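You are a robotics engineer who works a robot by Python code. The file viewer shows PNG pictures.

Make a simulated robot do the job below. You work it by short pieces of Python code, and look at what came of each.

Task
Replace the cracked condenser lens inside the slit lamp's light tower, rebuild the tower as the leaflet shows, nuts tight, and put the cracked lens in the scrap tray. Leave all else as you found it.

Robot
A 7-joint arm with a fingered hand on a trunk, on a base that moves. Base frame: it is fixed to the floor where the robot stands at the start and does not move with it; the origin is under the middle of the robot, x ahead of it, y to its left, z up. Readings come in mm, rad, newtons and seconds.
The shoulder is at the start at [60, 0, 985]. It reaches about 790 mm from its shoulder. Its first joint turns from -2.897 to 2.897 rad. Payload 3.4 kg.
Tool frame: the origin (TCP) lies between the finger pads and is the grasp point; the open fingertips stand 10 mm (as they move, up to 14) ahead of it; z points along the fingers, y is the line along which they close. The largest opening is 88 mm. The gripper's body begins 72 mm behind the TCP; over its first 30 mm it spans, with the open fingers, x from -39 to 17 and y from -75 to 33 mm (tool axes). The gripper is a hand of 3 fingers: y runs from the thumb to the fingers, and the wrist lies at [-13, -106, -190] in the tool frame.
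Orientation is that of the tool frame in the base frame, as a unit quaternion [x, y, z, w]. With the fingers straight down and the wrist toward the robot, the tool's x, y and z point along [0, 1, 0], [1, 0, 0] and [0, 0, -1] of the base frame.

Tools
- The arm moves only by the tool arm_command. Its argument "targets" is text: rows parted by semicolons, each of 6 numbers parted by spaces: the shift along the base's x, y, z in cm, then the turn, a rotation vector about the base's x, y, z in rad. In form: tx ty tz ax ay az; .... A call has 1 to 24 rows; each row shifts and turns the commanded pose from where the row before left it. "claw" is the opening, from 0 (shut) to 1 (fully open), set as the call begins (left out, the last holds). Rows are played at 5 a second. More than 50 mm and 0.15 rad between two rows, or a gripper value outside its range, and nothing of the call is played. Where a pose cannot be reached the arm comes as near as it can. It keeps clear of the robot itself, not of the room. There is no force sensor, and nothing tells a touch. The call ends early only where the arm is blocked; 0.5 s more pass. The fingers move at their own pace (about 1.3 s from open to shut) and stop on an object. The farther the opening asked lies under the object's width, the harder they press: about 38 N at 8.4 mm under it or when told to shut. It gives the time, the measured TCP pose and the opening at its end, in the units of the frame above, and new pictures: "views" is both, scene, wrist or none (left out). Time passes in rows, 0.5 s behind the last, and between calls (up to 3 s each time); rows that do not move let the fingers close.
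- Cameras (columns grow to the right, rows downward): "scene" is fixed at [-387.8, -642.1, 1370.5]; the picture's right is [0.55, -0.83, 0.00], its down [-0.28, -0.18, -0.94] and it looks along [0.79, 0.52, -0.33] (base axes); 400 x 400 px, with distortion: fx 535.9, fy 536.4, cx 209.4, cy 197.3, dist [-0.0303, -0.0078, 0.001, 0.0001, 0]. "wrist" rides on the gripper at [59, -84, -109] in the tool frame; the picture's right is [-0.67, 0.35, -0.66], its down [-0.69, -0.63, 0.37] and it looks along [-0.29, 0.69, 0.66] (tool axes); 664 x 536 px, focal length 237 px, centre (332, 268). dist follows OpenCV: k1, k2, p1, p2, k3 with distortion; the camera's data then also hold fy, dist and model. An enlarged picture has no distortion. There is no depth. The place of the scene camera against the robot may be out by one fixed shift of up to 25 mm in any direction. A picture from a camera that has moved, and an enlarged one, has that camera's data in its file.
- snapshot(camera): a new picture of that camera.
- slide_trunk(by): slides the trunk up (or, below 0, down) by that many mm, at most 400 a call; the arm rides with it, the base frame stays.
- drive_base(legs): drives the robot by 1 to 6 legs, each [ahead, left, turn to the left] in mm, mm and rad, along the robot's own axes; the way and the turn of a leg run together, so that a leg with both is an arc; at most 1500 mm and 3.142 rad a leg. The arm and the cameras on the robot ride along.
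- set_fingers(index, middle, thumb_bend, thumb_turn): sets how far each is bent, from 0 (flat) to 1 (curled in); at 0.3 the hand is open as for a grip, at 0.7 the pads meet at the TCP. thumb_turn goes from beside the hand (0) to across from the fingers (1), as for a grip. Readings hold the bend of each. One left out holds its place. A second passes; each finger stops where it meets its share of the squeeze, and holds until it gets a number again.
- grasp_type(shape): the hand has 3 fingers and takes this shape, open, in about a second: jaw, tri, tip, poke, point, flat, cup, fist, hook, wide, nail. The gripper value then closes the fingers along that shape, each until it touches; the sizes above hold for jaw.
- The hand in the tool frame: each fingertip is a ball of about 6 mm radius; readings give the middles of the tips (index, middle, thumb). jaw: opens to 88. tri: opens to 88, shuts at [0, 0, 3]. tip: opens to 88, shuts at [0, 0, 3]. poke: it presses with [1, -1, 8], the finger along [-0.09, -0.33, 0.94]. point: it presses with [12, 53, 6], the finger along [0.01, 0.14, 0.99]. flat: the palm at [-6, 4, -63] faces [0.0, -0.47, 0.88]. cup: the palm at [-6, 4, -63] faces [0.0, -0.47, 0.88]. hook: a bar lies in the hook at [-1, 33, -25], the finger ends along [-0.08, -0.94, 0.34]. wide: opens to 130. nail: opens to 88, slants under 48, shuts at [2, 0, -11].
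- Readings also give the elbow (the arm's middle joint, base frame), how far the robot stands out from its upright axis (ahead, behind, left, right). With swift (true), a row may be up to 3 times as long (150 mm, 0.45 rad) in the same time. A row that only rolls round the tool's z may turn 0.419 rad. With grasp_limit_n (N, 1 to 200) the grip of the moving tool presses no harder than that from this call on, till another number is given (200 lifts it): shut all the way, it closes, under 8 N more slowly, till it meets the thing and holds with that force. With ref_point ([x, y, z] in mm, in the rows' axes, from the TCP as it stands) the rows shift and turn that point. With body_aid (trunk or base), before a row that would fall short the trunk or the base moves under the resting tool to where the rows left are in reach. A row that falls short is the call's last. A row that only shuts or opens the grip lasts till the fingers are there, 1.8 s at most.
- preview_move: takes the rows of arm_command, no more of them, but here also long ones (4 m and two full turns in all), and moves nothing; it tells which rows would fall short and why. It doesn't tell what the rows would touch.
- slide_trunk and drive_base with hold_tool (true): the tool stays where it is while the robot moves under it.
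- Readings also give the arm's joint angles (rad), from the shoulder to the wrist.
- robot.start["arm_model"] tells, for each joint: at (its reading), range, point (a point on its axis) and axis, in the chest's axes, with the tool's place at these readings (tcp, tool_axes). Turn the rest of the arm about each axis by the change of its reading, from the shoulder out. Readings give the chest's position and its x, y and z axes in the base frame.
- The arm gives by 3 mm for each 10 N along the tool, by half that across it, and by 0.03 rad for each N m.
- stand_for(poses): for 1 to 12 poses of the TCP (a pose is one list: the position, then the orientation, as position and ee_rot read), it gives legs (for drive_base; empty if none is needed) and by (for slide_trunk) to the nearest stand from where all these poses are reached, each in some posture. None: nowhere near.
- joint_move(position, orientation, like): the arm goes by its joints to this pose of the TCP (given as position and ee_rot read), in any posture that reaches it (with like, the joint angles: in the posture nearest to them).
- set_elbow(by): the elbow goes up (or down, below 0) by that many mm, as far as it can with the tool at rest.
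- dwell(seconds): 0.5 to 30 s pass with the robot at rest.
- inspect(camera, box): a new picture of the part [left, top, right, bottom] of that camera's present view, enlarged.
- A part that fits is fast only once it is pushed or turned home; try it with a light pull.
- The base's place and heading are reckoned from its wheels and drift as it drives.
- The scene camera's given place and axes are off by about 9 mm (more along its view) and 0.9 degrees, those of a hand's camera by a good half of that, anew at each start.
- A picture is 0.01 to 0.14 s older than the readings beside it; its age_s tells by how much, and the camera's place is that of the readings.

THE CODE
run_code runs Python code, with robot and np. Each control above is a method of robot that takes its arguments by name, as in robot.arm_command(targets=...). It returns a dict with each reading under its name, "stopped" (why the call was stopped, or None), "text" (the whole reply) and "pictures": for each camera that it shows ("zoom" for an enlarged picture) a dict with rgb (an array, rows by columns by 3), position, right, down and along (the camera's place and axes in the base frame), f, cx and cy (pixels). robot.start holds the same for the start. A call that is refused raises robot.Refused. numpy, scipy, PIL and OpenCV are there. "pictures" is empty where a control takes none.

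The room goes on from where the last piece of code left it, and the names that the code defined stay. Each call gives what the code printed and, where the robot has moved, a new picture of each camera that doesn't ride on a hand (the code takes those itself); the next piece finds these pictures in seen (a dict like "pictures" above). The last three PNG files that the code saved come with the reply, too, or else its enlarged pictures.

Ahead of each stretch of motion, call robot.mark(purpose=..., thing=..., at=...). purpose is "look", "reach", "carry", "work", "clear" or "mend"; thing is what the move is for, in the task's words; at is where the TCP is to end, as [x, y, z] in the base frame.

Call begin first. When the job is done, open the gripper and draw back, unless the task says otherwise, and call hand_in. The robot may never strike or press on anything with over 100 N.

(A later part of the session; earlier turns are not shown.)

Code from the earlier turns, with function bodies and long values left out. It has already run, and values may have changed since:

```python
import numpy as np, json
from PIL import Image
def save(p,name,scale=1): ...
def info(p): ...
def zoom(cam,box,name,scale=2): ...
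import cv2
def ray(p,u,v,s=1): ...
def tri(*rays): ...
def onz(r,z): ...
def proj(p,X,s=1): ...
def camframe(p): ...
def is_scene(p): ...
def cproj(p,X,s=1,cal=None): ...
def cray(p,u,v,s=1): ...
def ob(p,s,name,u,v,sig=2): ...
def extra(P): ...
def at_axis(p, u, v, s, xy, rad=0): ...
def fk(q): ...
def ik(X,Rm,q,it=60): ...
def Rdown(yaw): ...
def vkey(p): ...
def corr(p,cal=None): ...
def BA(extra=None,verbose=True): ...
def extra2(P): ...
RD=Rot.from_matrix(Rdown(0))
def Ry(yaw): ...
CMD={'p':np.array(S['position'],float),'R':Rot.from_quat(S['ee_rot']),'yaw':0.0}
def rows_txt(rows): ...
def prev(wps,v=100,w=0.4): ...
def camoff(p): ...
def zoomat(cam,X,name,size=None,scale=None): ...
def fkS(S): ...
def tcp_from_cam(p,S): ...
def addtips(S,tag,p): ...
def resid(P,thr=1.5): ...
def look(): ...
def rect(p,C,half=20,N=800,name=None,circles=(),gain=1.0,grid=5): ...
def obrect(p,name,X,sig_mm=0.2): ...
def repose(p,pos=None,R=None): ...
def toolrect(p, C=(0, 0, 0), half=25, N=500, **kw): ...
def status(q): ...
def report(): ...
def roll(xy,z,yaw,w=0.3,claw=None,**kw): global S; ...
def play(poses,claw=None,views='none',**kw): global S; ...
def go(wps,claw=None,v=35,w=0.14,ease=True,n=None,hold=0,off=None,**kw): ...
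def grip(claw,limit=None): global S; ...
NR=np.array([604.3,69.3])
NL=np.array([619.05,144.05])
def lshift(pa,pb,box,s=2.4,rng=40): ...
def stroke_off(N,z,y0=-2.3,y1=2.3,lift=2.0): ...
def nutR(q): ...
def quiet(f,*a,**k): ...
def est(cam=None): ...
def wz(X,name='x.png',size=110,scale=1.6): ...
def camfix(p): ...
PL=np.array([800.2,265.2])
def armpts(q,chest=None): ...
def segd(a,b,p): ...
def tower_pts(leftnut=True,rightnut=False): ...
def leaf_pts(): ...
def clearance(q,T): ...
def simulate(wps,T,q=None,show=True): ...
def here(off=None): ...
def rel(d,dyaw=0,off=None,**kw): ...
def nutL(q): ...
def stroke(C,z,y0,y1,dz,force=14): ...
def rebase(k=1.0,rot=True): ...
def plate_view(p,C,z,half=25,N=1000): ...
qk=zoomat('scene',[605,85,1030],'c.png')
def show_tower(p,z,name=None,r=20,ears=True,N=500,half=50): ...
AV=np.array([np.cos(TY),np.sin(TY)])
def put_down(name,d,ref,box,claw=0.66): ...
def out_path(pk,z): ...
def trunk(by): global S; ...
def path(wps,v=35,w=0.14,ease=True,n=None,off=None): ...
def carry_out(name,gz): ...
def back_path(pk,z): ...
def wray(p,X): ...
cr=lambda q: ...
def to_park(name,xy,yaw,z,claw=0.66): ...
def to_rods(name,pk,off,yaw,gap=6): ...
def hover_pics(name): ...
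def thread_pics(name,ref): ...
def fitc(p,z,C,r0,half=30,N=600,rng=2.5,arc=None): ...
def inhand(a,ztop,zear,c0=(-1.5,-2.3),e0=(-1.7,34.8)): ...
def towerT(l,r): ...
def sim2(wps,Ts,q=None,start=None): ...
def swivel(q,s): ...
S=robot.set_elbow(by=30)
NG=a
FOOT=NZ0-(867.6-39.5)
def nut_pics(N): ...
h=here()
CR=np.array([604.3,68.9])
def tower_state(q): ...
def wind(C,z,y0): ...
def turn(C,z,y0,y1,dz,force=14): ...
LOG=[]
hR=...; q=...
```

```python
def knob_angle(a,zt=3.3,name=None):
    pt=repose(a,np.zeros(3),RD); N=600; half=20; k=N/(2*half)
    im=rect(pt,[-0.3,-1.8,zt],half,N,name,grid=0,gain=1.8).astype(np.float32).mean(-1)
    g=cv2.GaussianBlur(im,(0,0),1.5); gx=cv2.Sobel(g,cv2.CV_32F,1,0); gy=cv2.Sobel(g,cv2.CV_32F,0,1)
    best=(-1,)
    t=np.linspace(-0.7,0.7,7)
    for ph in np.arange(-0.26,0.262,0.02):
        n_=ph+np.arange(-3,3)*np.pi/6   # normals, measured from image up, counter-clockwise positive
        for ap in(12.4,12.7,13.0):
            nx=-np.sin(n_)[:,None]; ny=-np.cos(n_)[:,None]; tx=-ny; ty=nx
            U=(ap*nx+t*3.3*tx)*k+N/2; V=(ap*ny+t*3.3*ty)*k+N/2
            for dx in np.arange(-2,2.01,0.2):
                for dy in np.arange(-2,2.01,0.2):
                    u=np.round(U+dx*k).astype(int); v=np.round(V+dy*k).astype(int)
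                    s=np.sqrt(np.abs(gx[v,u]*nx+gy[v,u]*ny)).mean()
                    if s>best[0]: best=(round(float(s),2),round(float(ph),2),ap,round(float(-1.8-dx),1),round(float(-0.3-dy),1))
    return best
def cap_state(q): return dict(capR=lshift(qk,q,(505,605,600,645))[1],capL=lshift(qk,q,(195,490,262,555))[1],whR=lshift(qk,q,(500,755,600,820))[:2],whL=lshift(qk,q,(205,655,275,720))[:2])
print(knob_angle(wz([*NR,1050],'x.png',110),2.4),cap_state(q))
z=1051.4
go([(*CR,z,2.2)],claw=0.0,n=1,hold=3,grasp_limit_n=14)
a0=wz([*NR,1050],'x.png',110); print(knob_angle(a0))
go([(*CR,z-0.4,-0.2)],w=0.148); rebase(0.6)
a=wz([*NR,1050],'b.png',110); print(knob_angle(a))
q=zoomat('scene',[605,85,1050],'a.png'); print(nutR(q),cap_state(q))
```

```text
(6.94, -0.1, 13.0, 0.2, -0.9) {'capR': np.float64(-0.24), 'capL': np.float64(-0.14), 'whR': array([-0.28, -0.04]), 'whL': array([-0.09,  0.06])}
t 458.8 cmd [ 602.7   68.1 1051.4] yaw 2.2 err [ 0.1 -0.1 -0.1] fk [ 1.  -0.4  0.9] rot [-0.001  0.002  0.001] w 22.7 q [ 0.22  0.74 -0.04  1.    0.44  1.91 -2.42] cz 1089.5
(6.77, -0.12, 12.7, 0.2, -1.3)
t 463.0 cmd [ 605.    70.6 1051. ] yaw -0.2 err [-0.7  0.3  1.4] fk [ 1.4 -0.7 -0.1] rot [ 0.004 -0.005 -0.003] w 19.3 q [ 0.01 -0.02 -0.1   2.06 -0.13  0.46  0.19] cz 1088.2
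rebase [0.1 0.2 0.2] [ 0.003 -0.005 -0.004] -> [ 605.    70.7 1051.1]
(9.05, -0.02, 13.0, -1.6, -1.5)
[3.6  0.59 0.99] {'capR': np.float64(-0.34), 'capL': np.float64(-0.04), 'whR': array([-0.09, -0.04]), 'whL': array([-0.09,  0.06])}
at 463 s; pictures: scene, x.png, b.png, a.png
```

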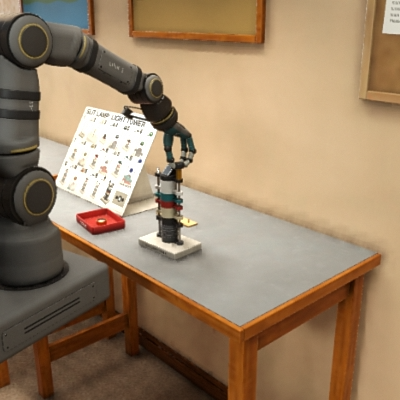

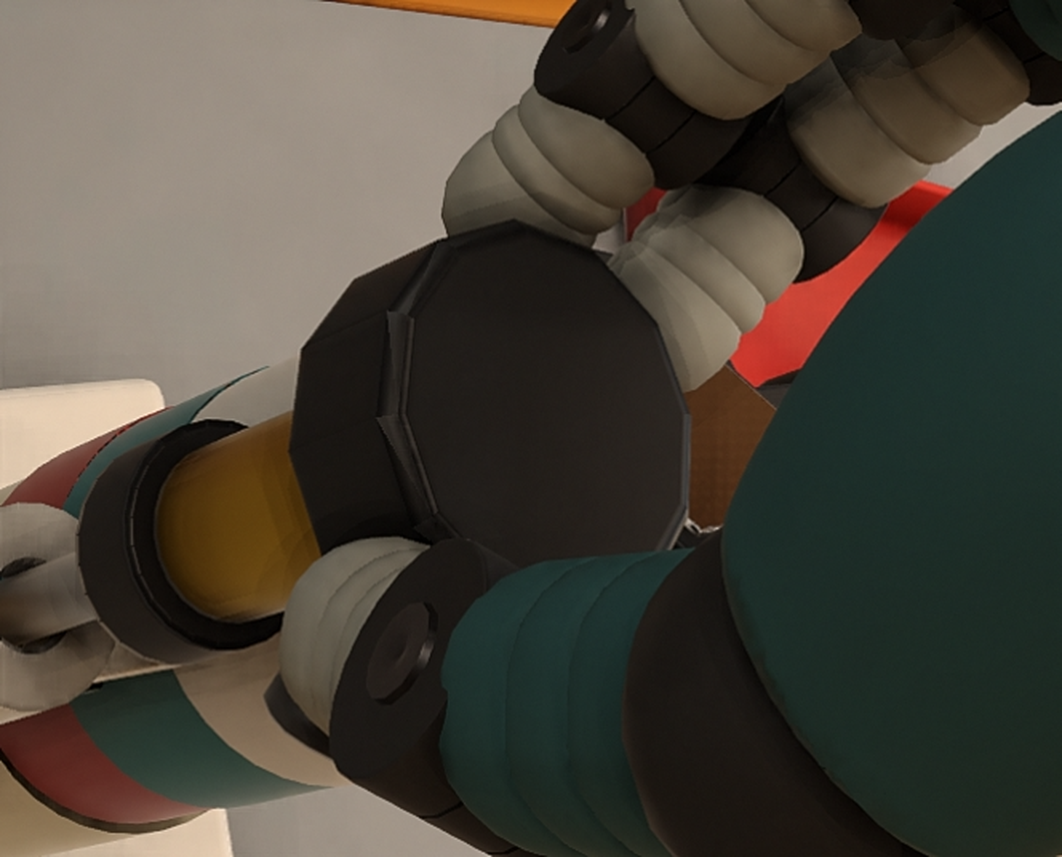

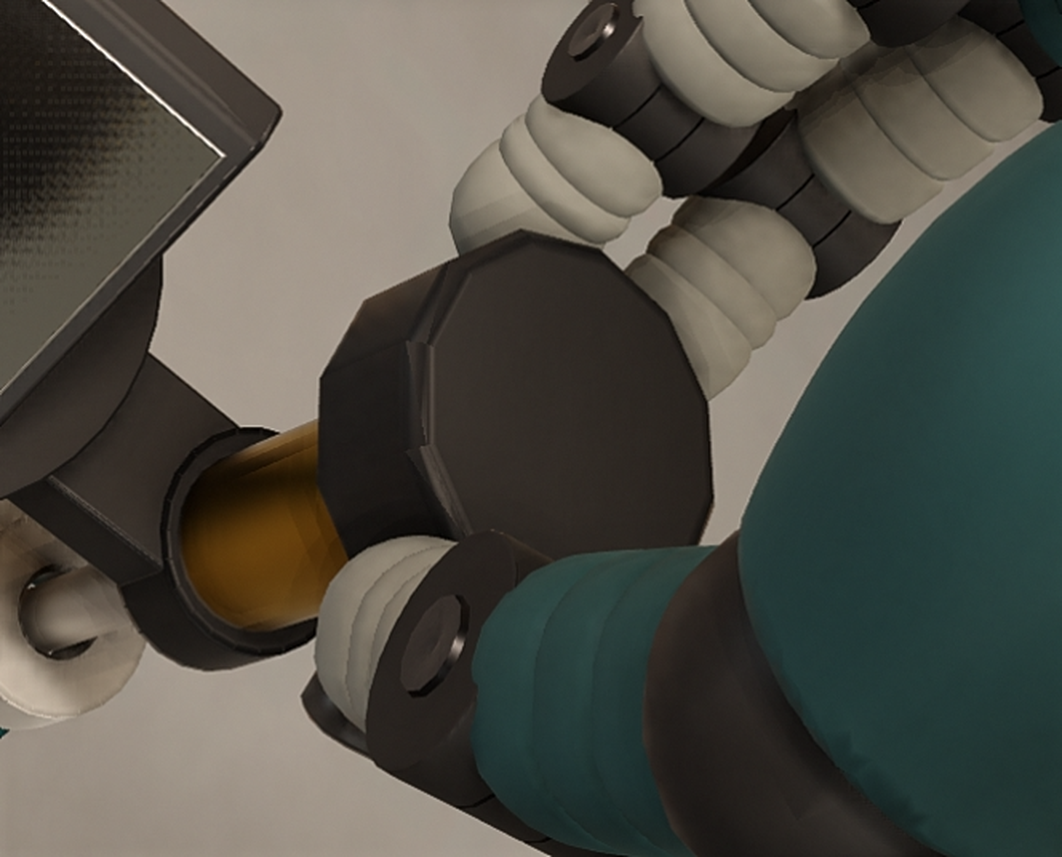

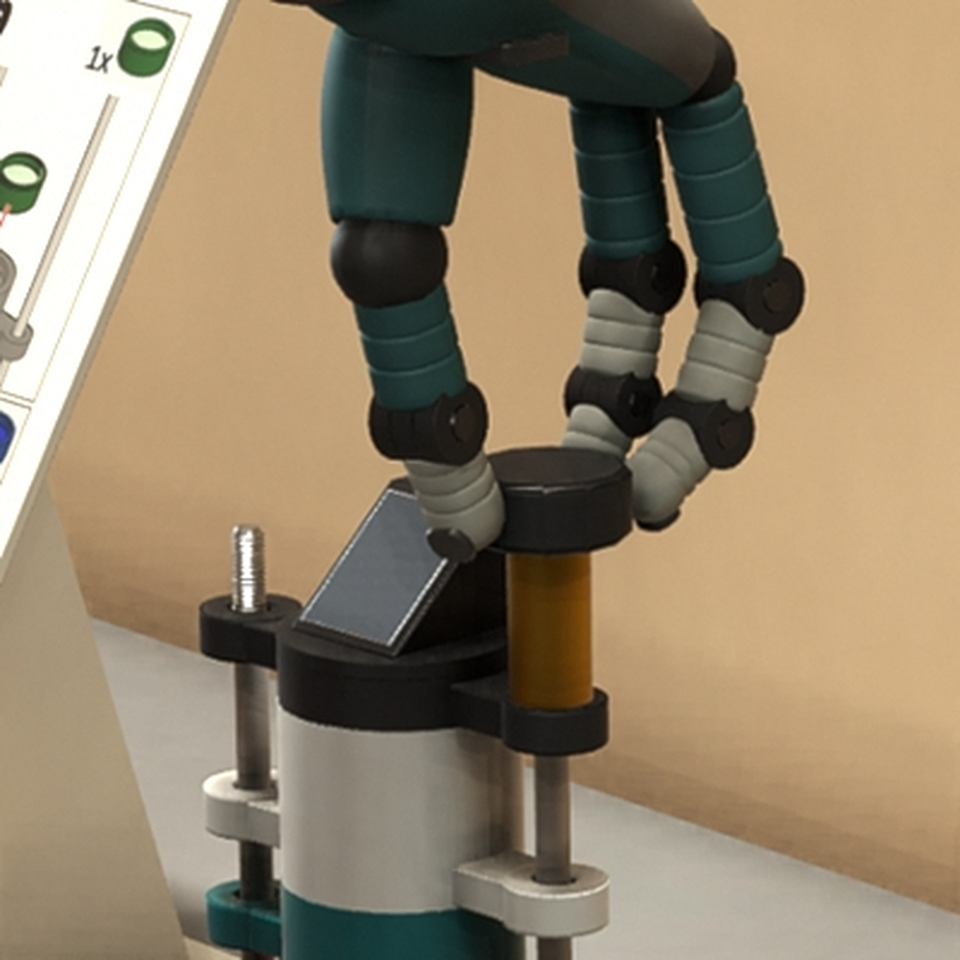

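```python
robot.mark(purpose='clear',thing='right nut',at=[*NR,1078])
grip(0.5)
h=here(); y=CMD['yaw']
robot.mark(purpose='reach',thing='left nut on its peg',at=[*PL,865])
wp=[(h[0],h[1],1076,y,12),(635,120,1084,y),(690,180,1075,-0.1),(770,238,1010,0.05),(*PL,925,0.1),(*PL,900,0.1),(*PL,886,0.1,14)]
Ts=[towerT(False,True),leaf_pts()]
q_,r=sim2(wp+[(*PL,864,0.1)],Ts); print(r)
if q_ is not None and r[0][0]['fore']>35:
    go(wp[:4],v=32)
    q_,r=sim2(wp[4:]+[(*PL,864,0.1)],Ts); print(r)
    if q_ is not None and r[0][0]['fore']>35:
        go(wp[4:],v=30); rebase()
        a=wz([*PL,860],'b.png',130); TH=a
        rect(a,[*PL,867.6],25,700,'a.png',circles=[13.5],gain=1.8)
        q=zoomat('scene',[*PL,870],'c.png'); TQ=q
```

```text
t 464.3 cmd [ 605.    70.7 1051.1] yaw -0.2 err [0.5 1.2 0.6] fk [ 1.8 -0.4 -0.2] rot [ 0.004 -0.     0.002] w 42.0 q [ 0.01 -0.02 -0.1   2.05 -0.12  0.46  0.19] cz 1088.2
   tips [[4.7, 27.9, 3.6], [-9.7, 27.9, 2.5], [-0.7, -28.7, 3.1]]
([{'fore': 53, 'wrist': 66, 'hand': 82, 'cam': 104}, {'fore': 96, 'wrist': 80, 'hand': 49, 'cam': 41}], array([ 420.,  168., 1177.]), array([-0.21,  1.09,  0.06,  0.99, -0.32,  0.43,  0.37]))
t 467.7 cmd [ 770.2  239.8 1010. ] yaw 0.05 err [ 1.7 -0.1  0.4] fk [2.  1.  0.2] rot [0.001 0.001 0.007] w 41.8 q [-0.18  0.7   0.05  1.18 -0.21  0.62  0.29] cz 1088.9
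([{'fore': 54, 'wrist': 67, 'hand': 83, 'cam': 131}, {'fore': 96, 'wrist': 80, 'hand': 49, 'cam': 41}], array([ 419.,  173., 1177.]), array([-0.23,  1.1 ,  0.02,  0.99, -0.25,  0.42,  0.33]))
t 469.6 cmd [800.3 267.  886. ] yaw 0.1 err [ 1.2 -2.8 -2.2] fk [ 0.7 -1.9 -2.1] rot [0.006 0.    0.005] w 41.8 q [-0.22  1.05  0.03  1.   -0.23  0.45  0.3 ] cz 1088.9
rebase [ 0.3 -1.5 -2. ] [0.003 0.001 0.003] -> [800.6 265.5 884. ]
at 470 s; pictures: scene, b.png, a.png, c.png
```

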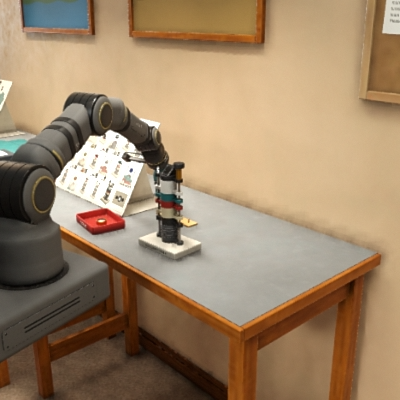

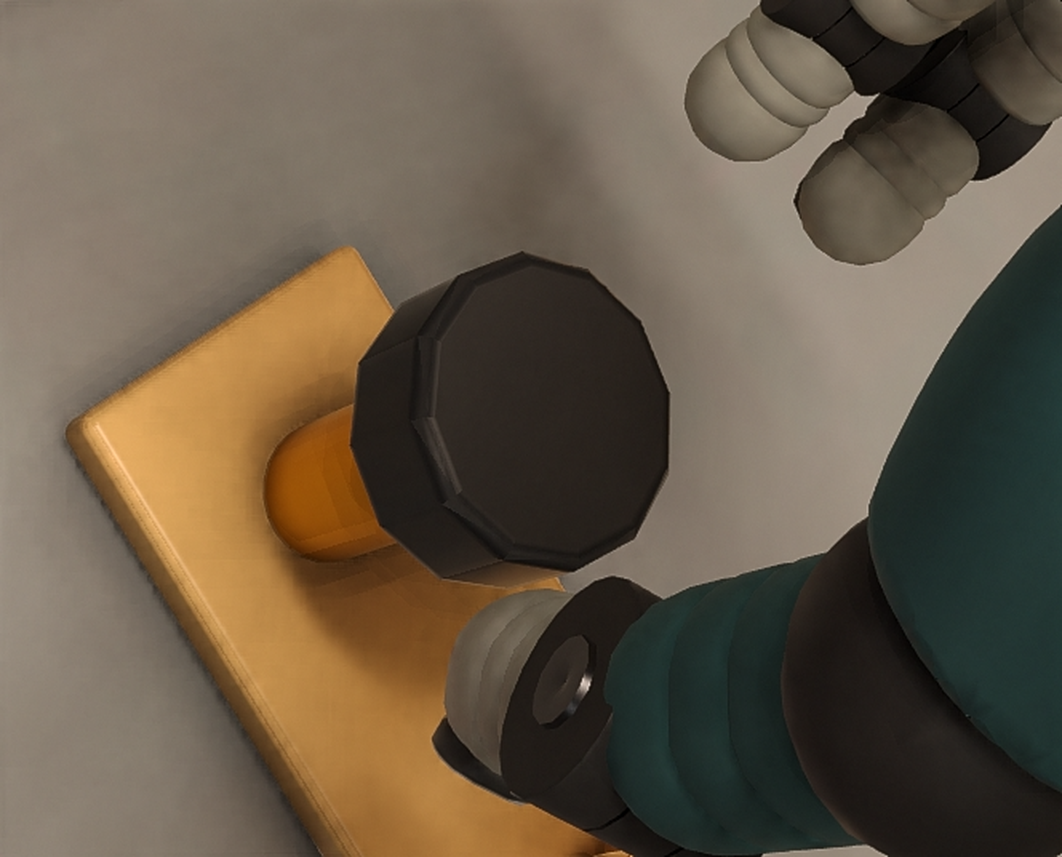

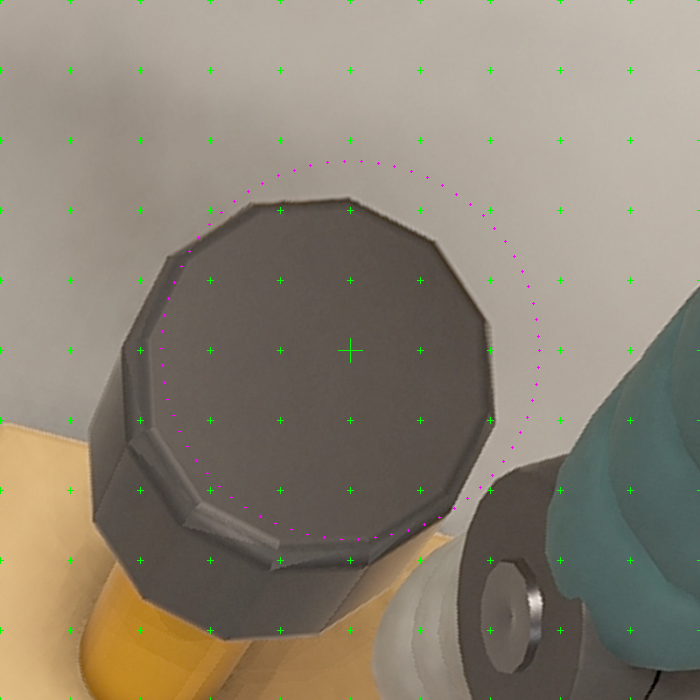

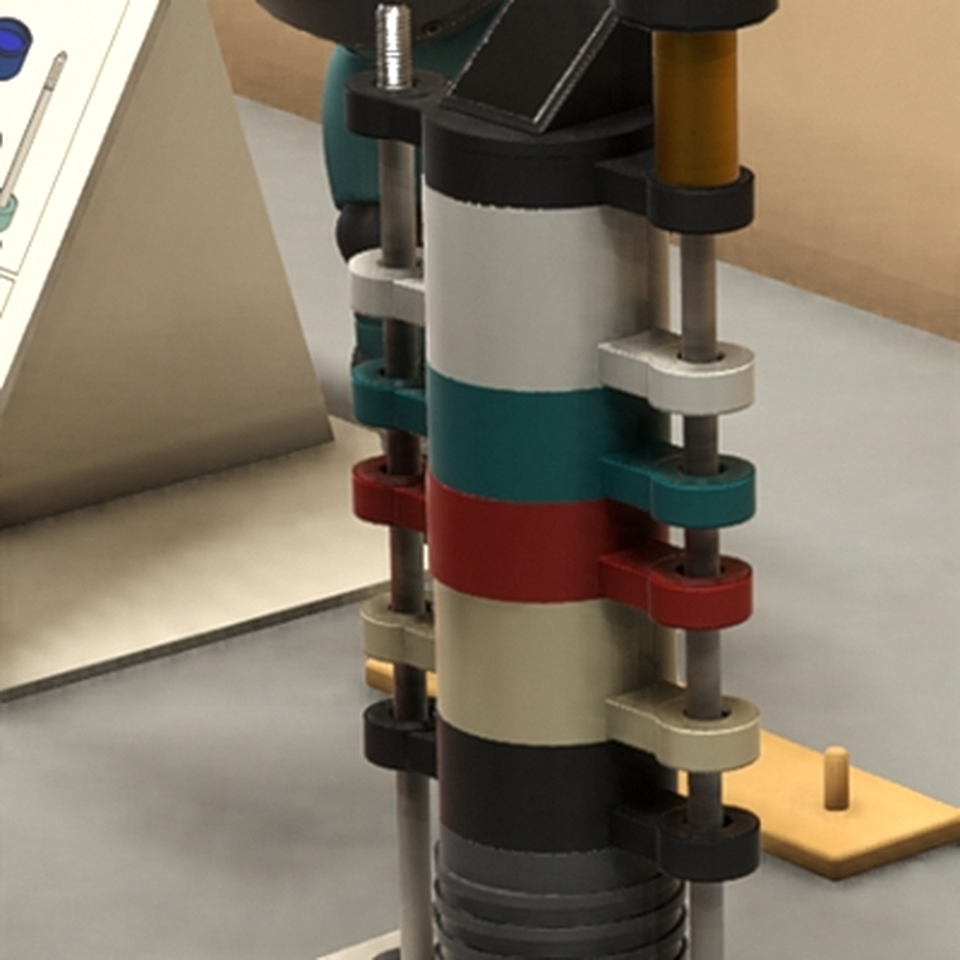

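```python
c=np.array([798.6,267.5]); yw=0.055
go([(*c,875,yw,7),(*c,864.3,yw,5)],v=7); rebase()
a=wz([*c,860],'b.png',130); TH=a
Image.fromarray(np.hstack([toolrect(a,(0,0,3.2),25,600,circles=[(0.1,-2.0,13.5)],gain=1.8),toolrect(NG,(0,0,3.2),25,600,circles=[(0.1,-2.0,13.5)],gain=1.8)])).save('a.png')
print(knob_angle(a,3.2),knob_angle(NG,3.2))
```

```text
t 470.9 cmd [798.8 269.3 864.3] yaw 0.06 err [1.1 0.5 2.2] fk [1.  2.  1.2] rot [0.    0.    0.002] w 41.8 q [-0.28  1.09 -0.04  0.99 -0.24  0.44  0.4 ] cz 1088.9
rebase [0.4 1.7 1.5] [-0.001  0.     0.   ] -> [799.2 271.  865.8]
(11.41, -0.02, 12.7, -2.0, -2.3) (9.79, -0.02, 13.0, -2.2, 0.1)
at 471 s; pictures: scene, b.png, a.png
```

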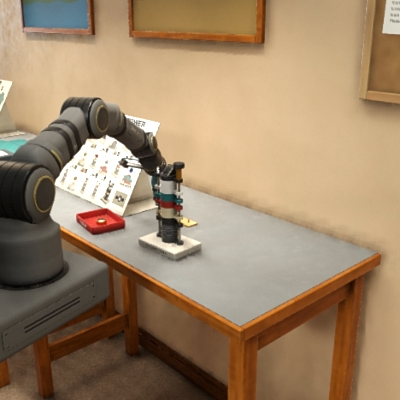

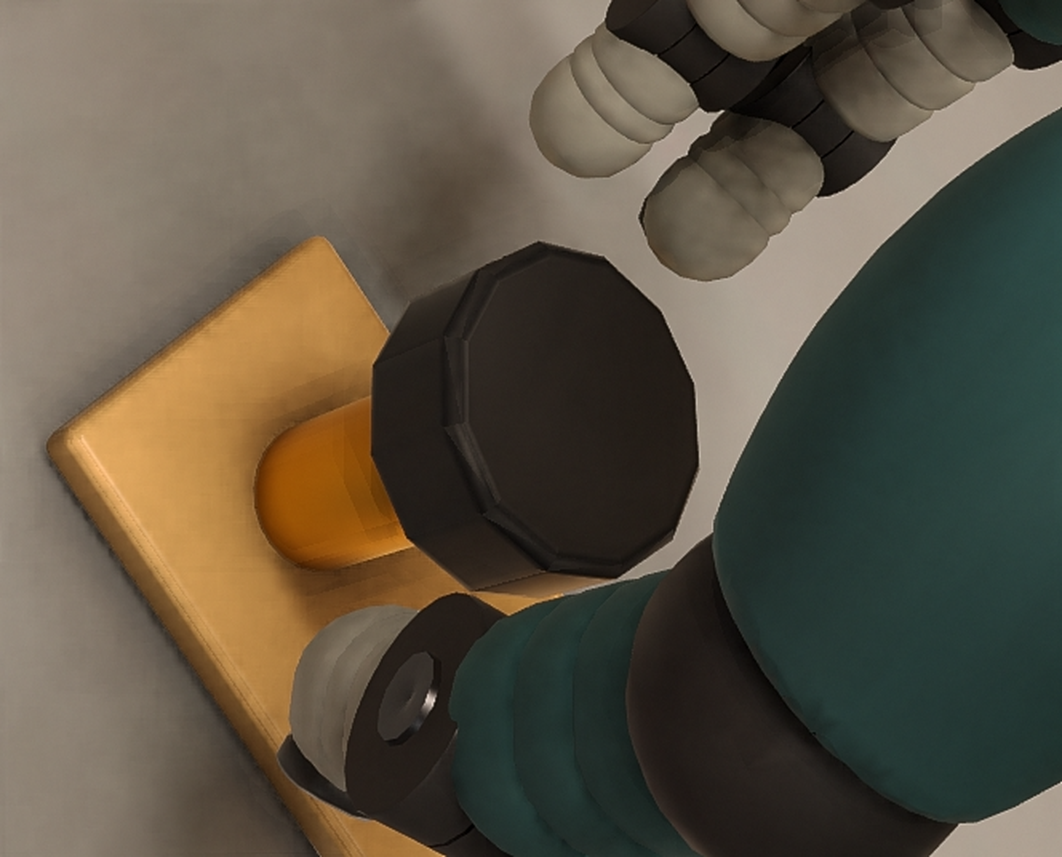

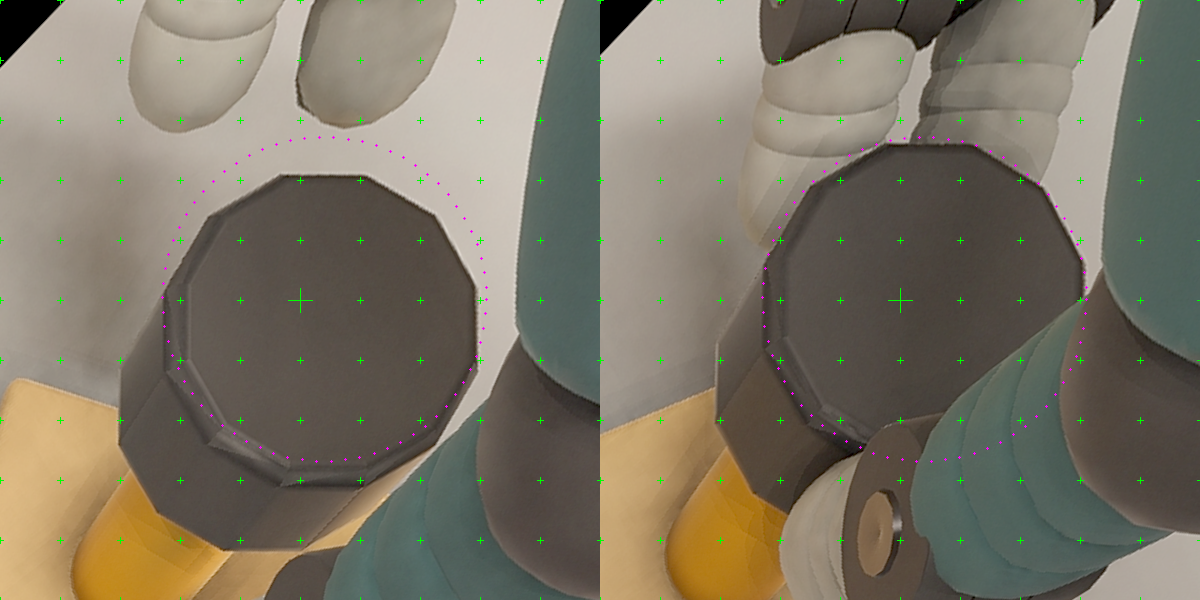

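```python
h=here(); y=CMD['yaw']
go([(h[0]-0.1,h[1]-1.4,h[2]-2.6,y)],claw=0.0,n=1,hold=5,grasp_limit_n=14); rebase(); print(S['fingertips'])
a=wz([*c,855],'b.png',130); NG2=a
Image.fromarray(np.vstack([np.hstack([toolrect(p_,(0,0,3.2),25,500,circles=[(0.1,-2.0,13.5)],gain=1.8),toolrect(p_,(0,0,-36.3),25,500,circles=[(0.1,-2.0,6.75)],gain=1.8)]) for p_ in(a,NG)])).save('a.png')
print(knob_angle(a,3.2))
```

```text
t 472.7 cmd [799.1 269.6 863.2] yaw 0.06 err [ 0.8 -0.4  0.9] fk [0.2 1.4 0.1] rot [0.    0.    0.001] w 20.0 q [-0.28  1.09 -0.04  1.   -0.24  0.43  0.4 ] cz 1088.9
rebase [0.  0.8 0.3] [-0.001 -0.     0.   ] -> [799.2 270.4 863.5]
[[5.3, 12.6, 4.5], [-10.1, 16.3, 3.3], [0.4, -18.1, 2.6]]
(7.12, -0.1, 13.0, -3.8, -0.7)
at 473 s; pictures: scene, b.png, a.png
```

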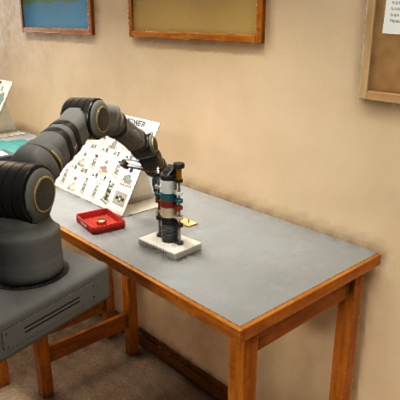

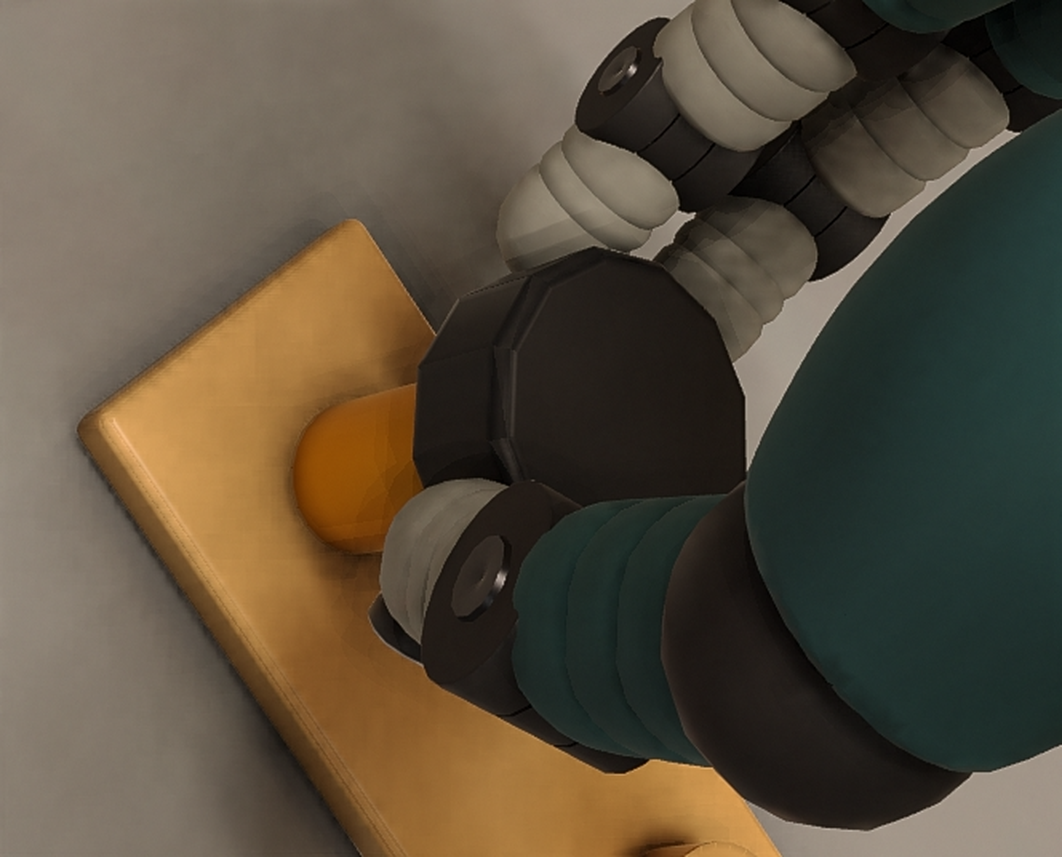

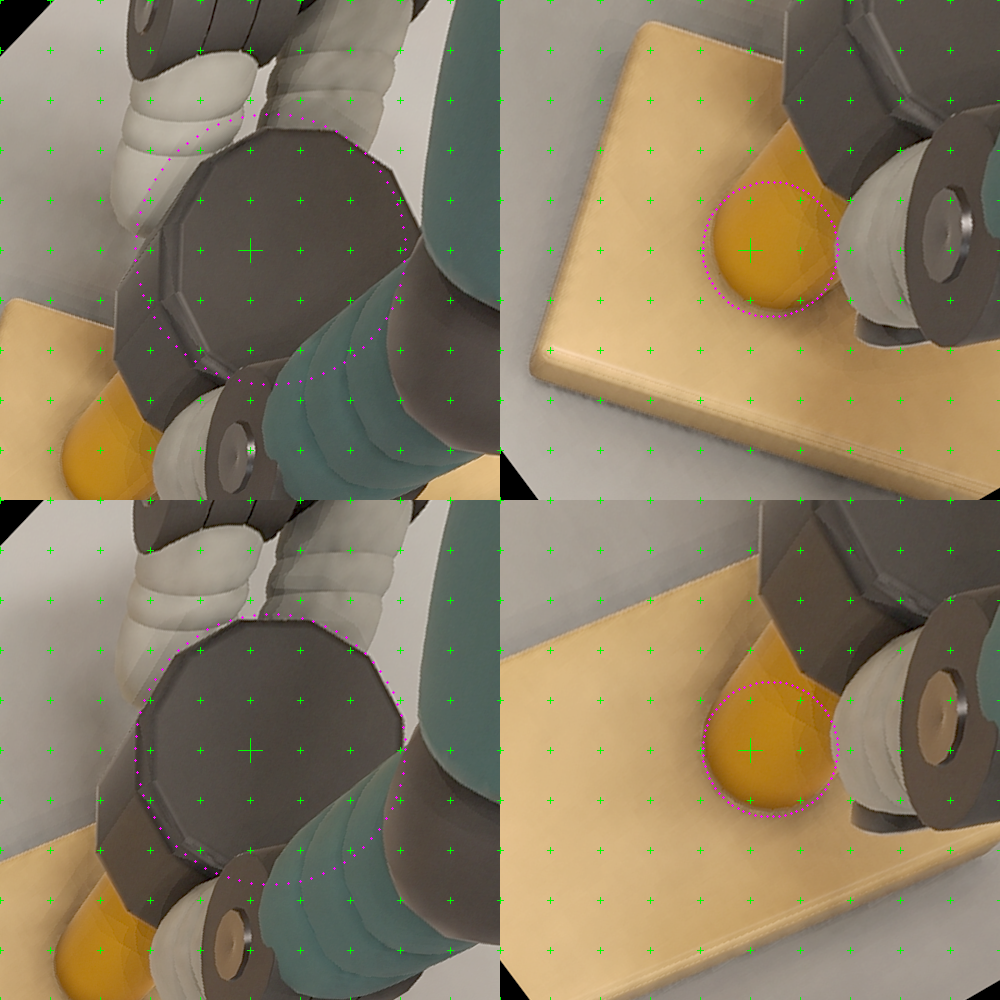

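```python
OFF=np.array([-2.8,0.6,0]); h=here(); y=CMD['yaw']; print(h)
robot.mark(purpose='carry',thing='left nut onto its rod',at=[*NL,1055])
zh=1028.8+FOOT+6.5
wp=[(h[0],h[1],h[2]+24,y,7),(h[0],h[1],935,y,24),(770,240,1015,0.1),(725,200,1075,0.6),(670,165,1082,1.4),(*(NL+AV*10),zh+4,2.0),(*NL,zh,2.1,8)]
q_,r=sim2(wp,Ts); print(r); prev(wp)
if q_ is not None and min(r[0][0].values())>30:
    go(wp,v=30,w=0.145); rebase(); print(S['fingertips'])
    HA,HQ=nut_pics(NL); print(here())
```

```text
[799.92861993 267.67966066 863.53229572]
([{'fore': 64, 'wrist': 74, 'hand': 90, 'cam': 102}, {'fore': 95, 'wrist': 79, 'hand': 45, 'cam': 40}], array([ 371.,   33., 1248.]), array([ 0.52,  0.83,  0.82,  0.99,  0.04,  1.76, -1.92]))
13 every row is in reach
fingertips at the last pose, as now bent (base frame): [[606.0, 149.0, 1068.0], [617.0, 159.0, 1069.0], [626.0, 125.0, 1070.0]]
t 478.6 cmd [ 616.9  142.1 1071.6] yaw 2.1 err [ 0.6 -3.1 -0.4] fk [ 0.6 -2.  -0.9] rot [-0.001 -0.004  0.001] w 19.2 q [ 0.52  0.82  0.79  1.    0.05  1.76 -1.93] cz 1088.9
rebase [ 0.3 -1.8 -0.8] [-0.001 -0.004  0.   ] -> [ 617.2  140.3 1070.7]
[[5.3, 12.6, 4.5], [-10.1, 16.3, 3.3], [-1.2, -18.0, 1.6]]
foot z 1034.4630293137589
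[ 619.30821061  142.22846949 1070.73408882]
at 479 s; pictures: scene, x.png, c.png, a.png
```

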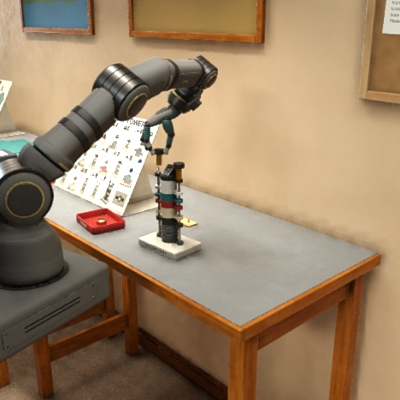

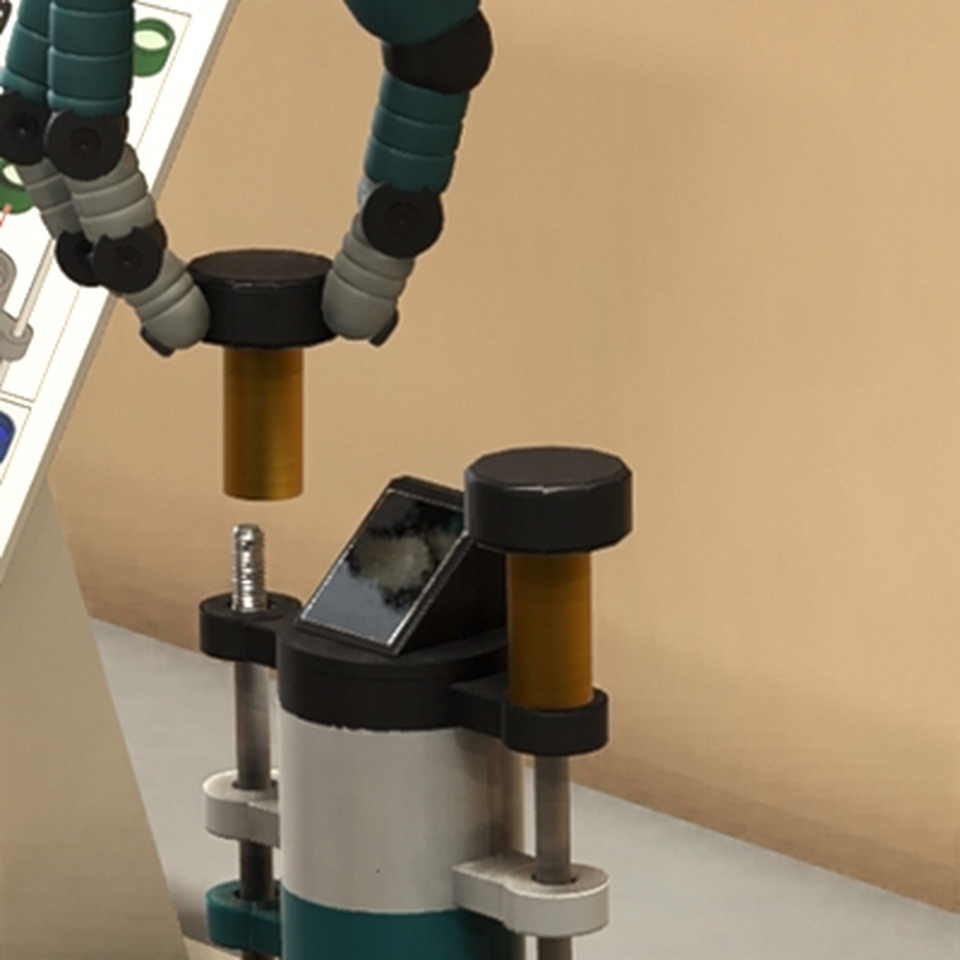

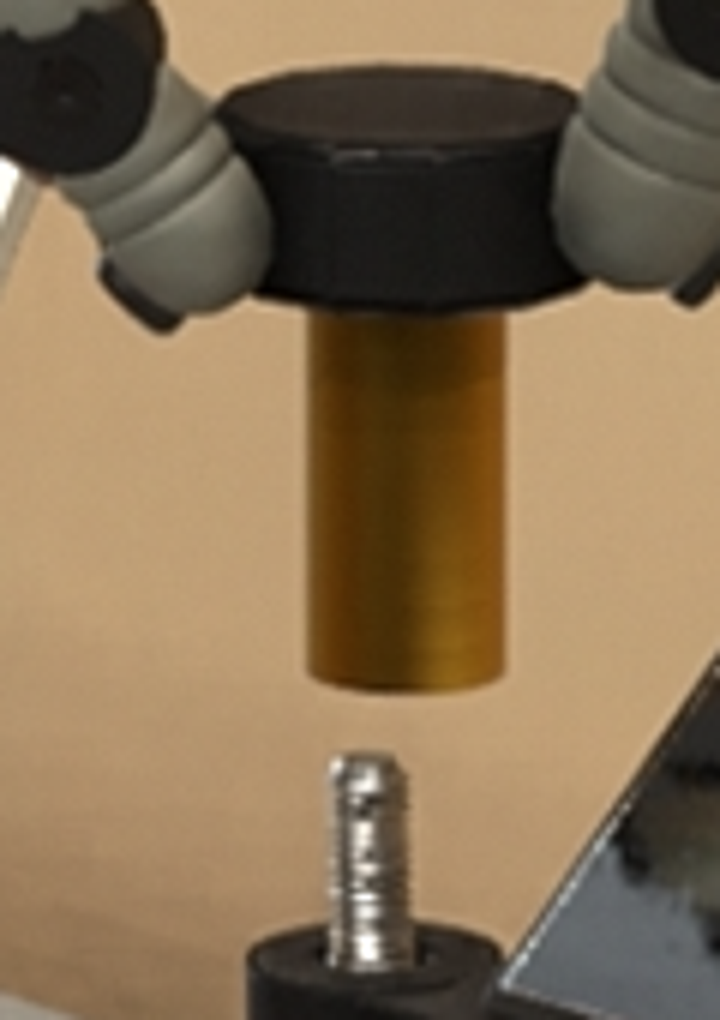

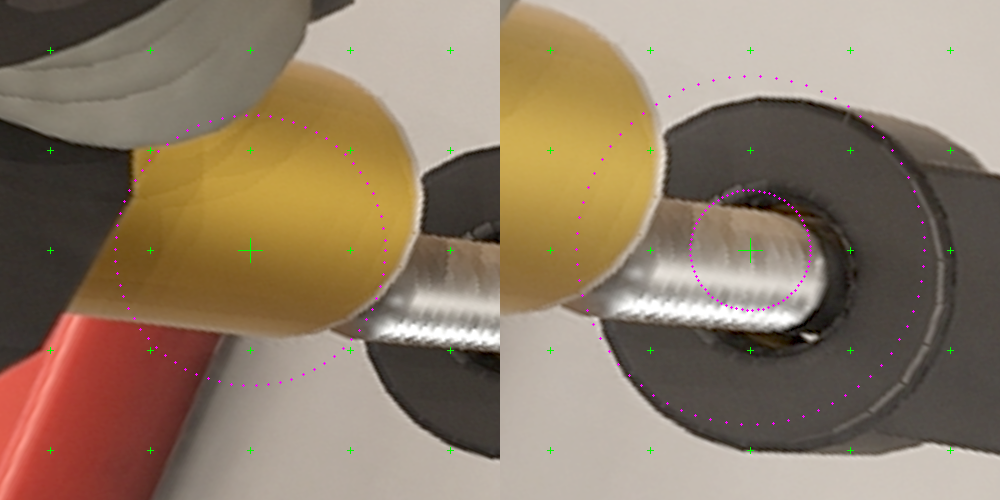

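```python
OFF=np.array([-4.5,-0.6,0]); h=here(); y=CMD['yaw']
go([(h[0]-3.4,h[1]+0.6,h[2]-2.3,y)],n=2); rebase()
HA,HQ=nut_pics(NL); print(here())
```

```text
t 479.2 cmd [ 613.8  140.9 1068.4] yaw 2.1 err [-0.5 -0.7  0.3] fk [0.3 0.4 0.3] rot [-0.001 -0.002 -0.001] w 19.2 q [ 0.53  0.8   0.79  1.03  0.06  1.74 -1.94] cz 1088.9
rebase [-0.4  0.4  0.1] [-0.002 -0.003 -0.002] -> [ 613.4  141.3 1068.6]
foot z 1032.3173466260644
[ 617.61121952  143.05524876 1068.59073074]
at 479 s; pictures: scene, x.png, c.png, a.png
```

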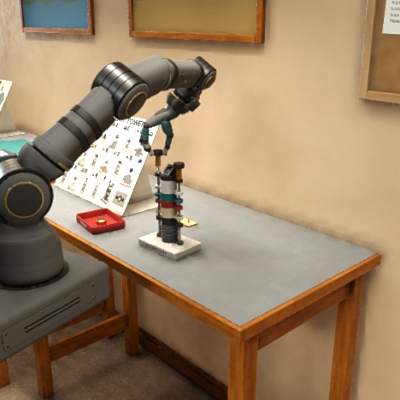

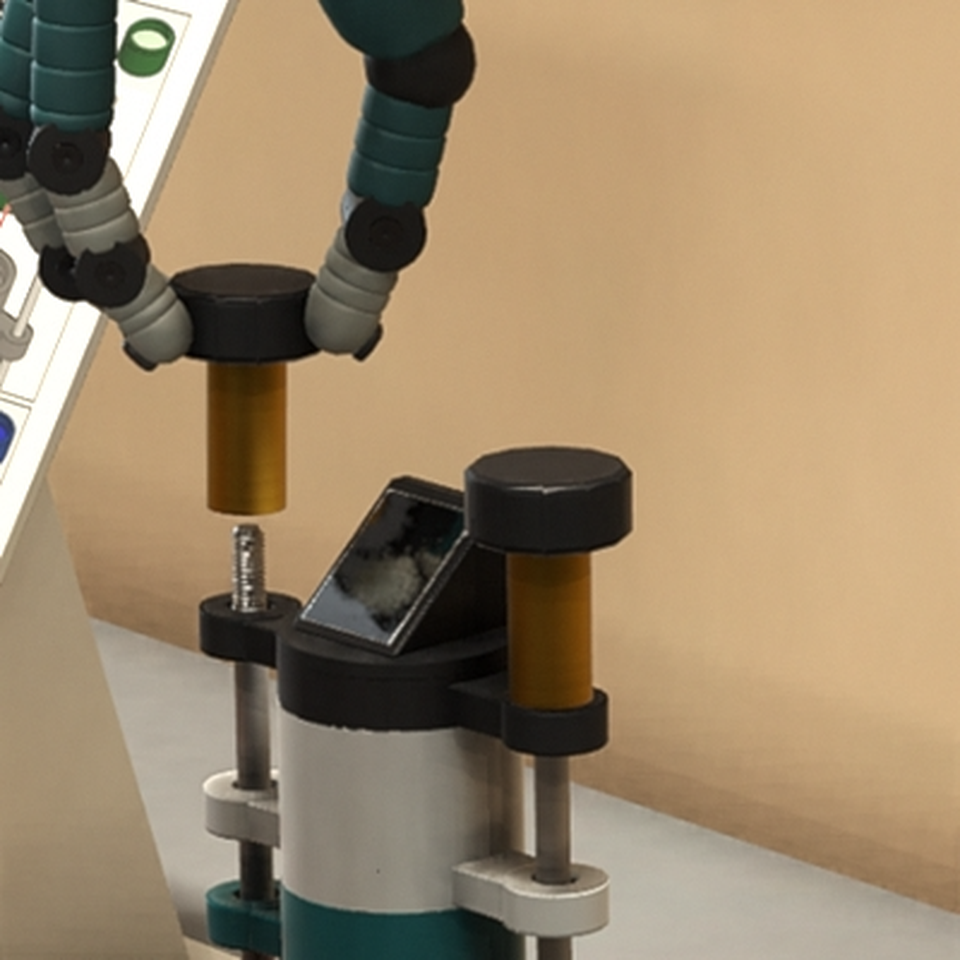

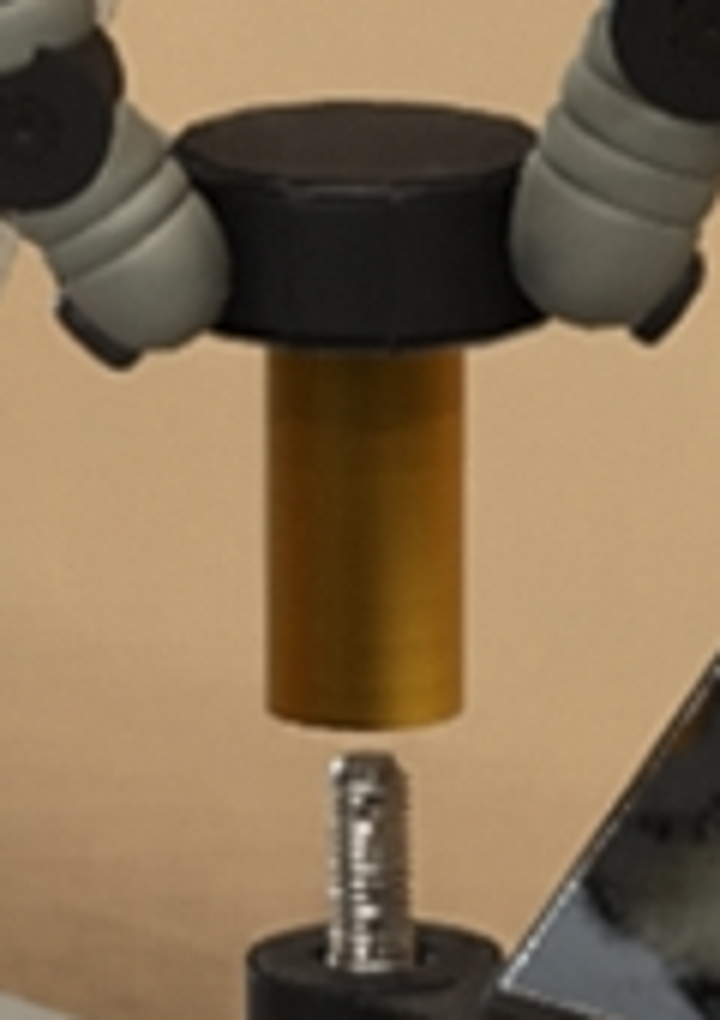

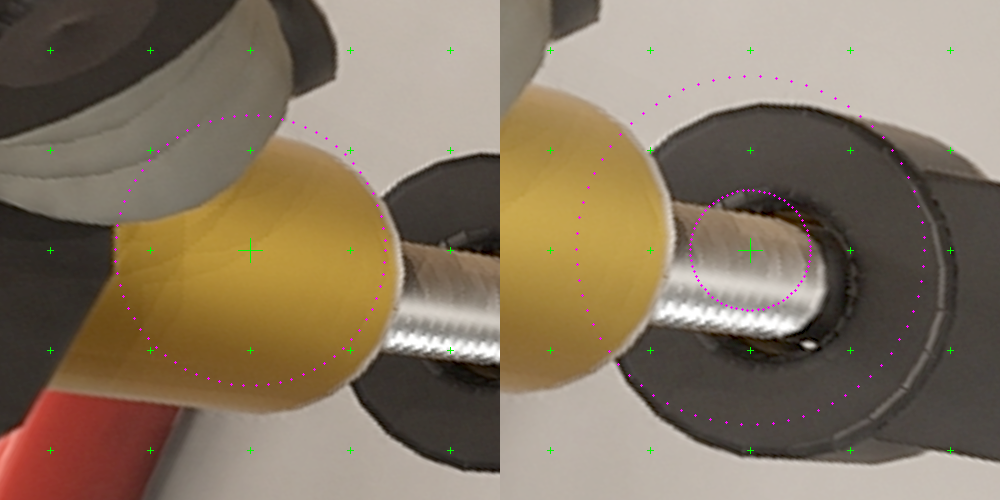

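```python
h=here(); y=CMD['yaw']
go([(h[0],h[1],h[2]-6,y,2.2),(h[0],h[1],h[2]-13.6,y,3)],v=3); rebase()
q=zoomat('scene',[605,85,1050],'a.png'); print('L knob',nutL(q),cap_state(q)); LOG.append(q)
a=wz([*NL,1045],'b.png',110); print(here(),knob_angle(a))
```

```text
t 480.9 cmd [ 613.4  141.3 1055. ] yaw 2.1 err [ 0.3 -1.   1.1] fk [0.1 0.3 0.6] rot [ 0.003  0.003 -0.002] w 19.2 q [ 0.54  0.81  0.79  1.07  0.06  1.71 -1.95] cz 1088.9
rebase [-0.3 -0.1  0.5] [ 0.004  0.003 -0.001] -> [ 613.1  141.2 1055.5]
L knob [1.52 5.33 0.96] {'capR': np.float64(-0.34), 'capL': np.float64(0.16), 'whR': array([-0.19, -0.04]), 'whL': array([-0.09,  0.16])}
[ 617.33781489  142.99137528 1055.53065988] (4.62, 0.02, 13.0, -3.8, -1.1)
at 481 s; pictures: scene, a.png, b.png
```

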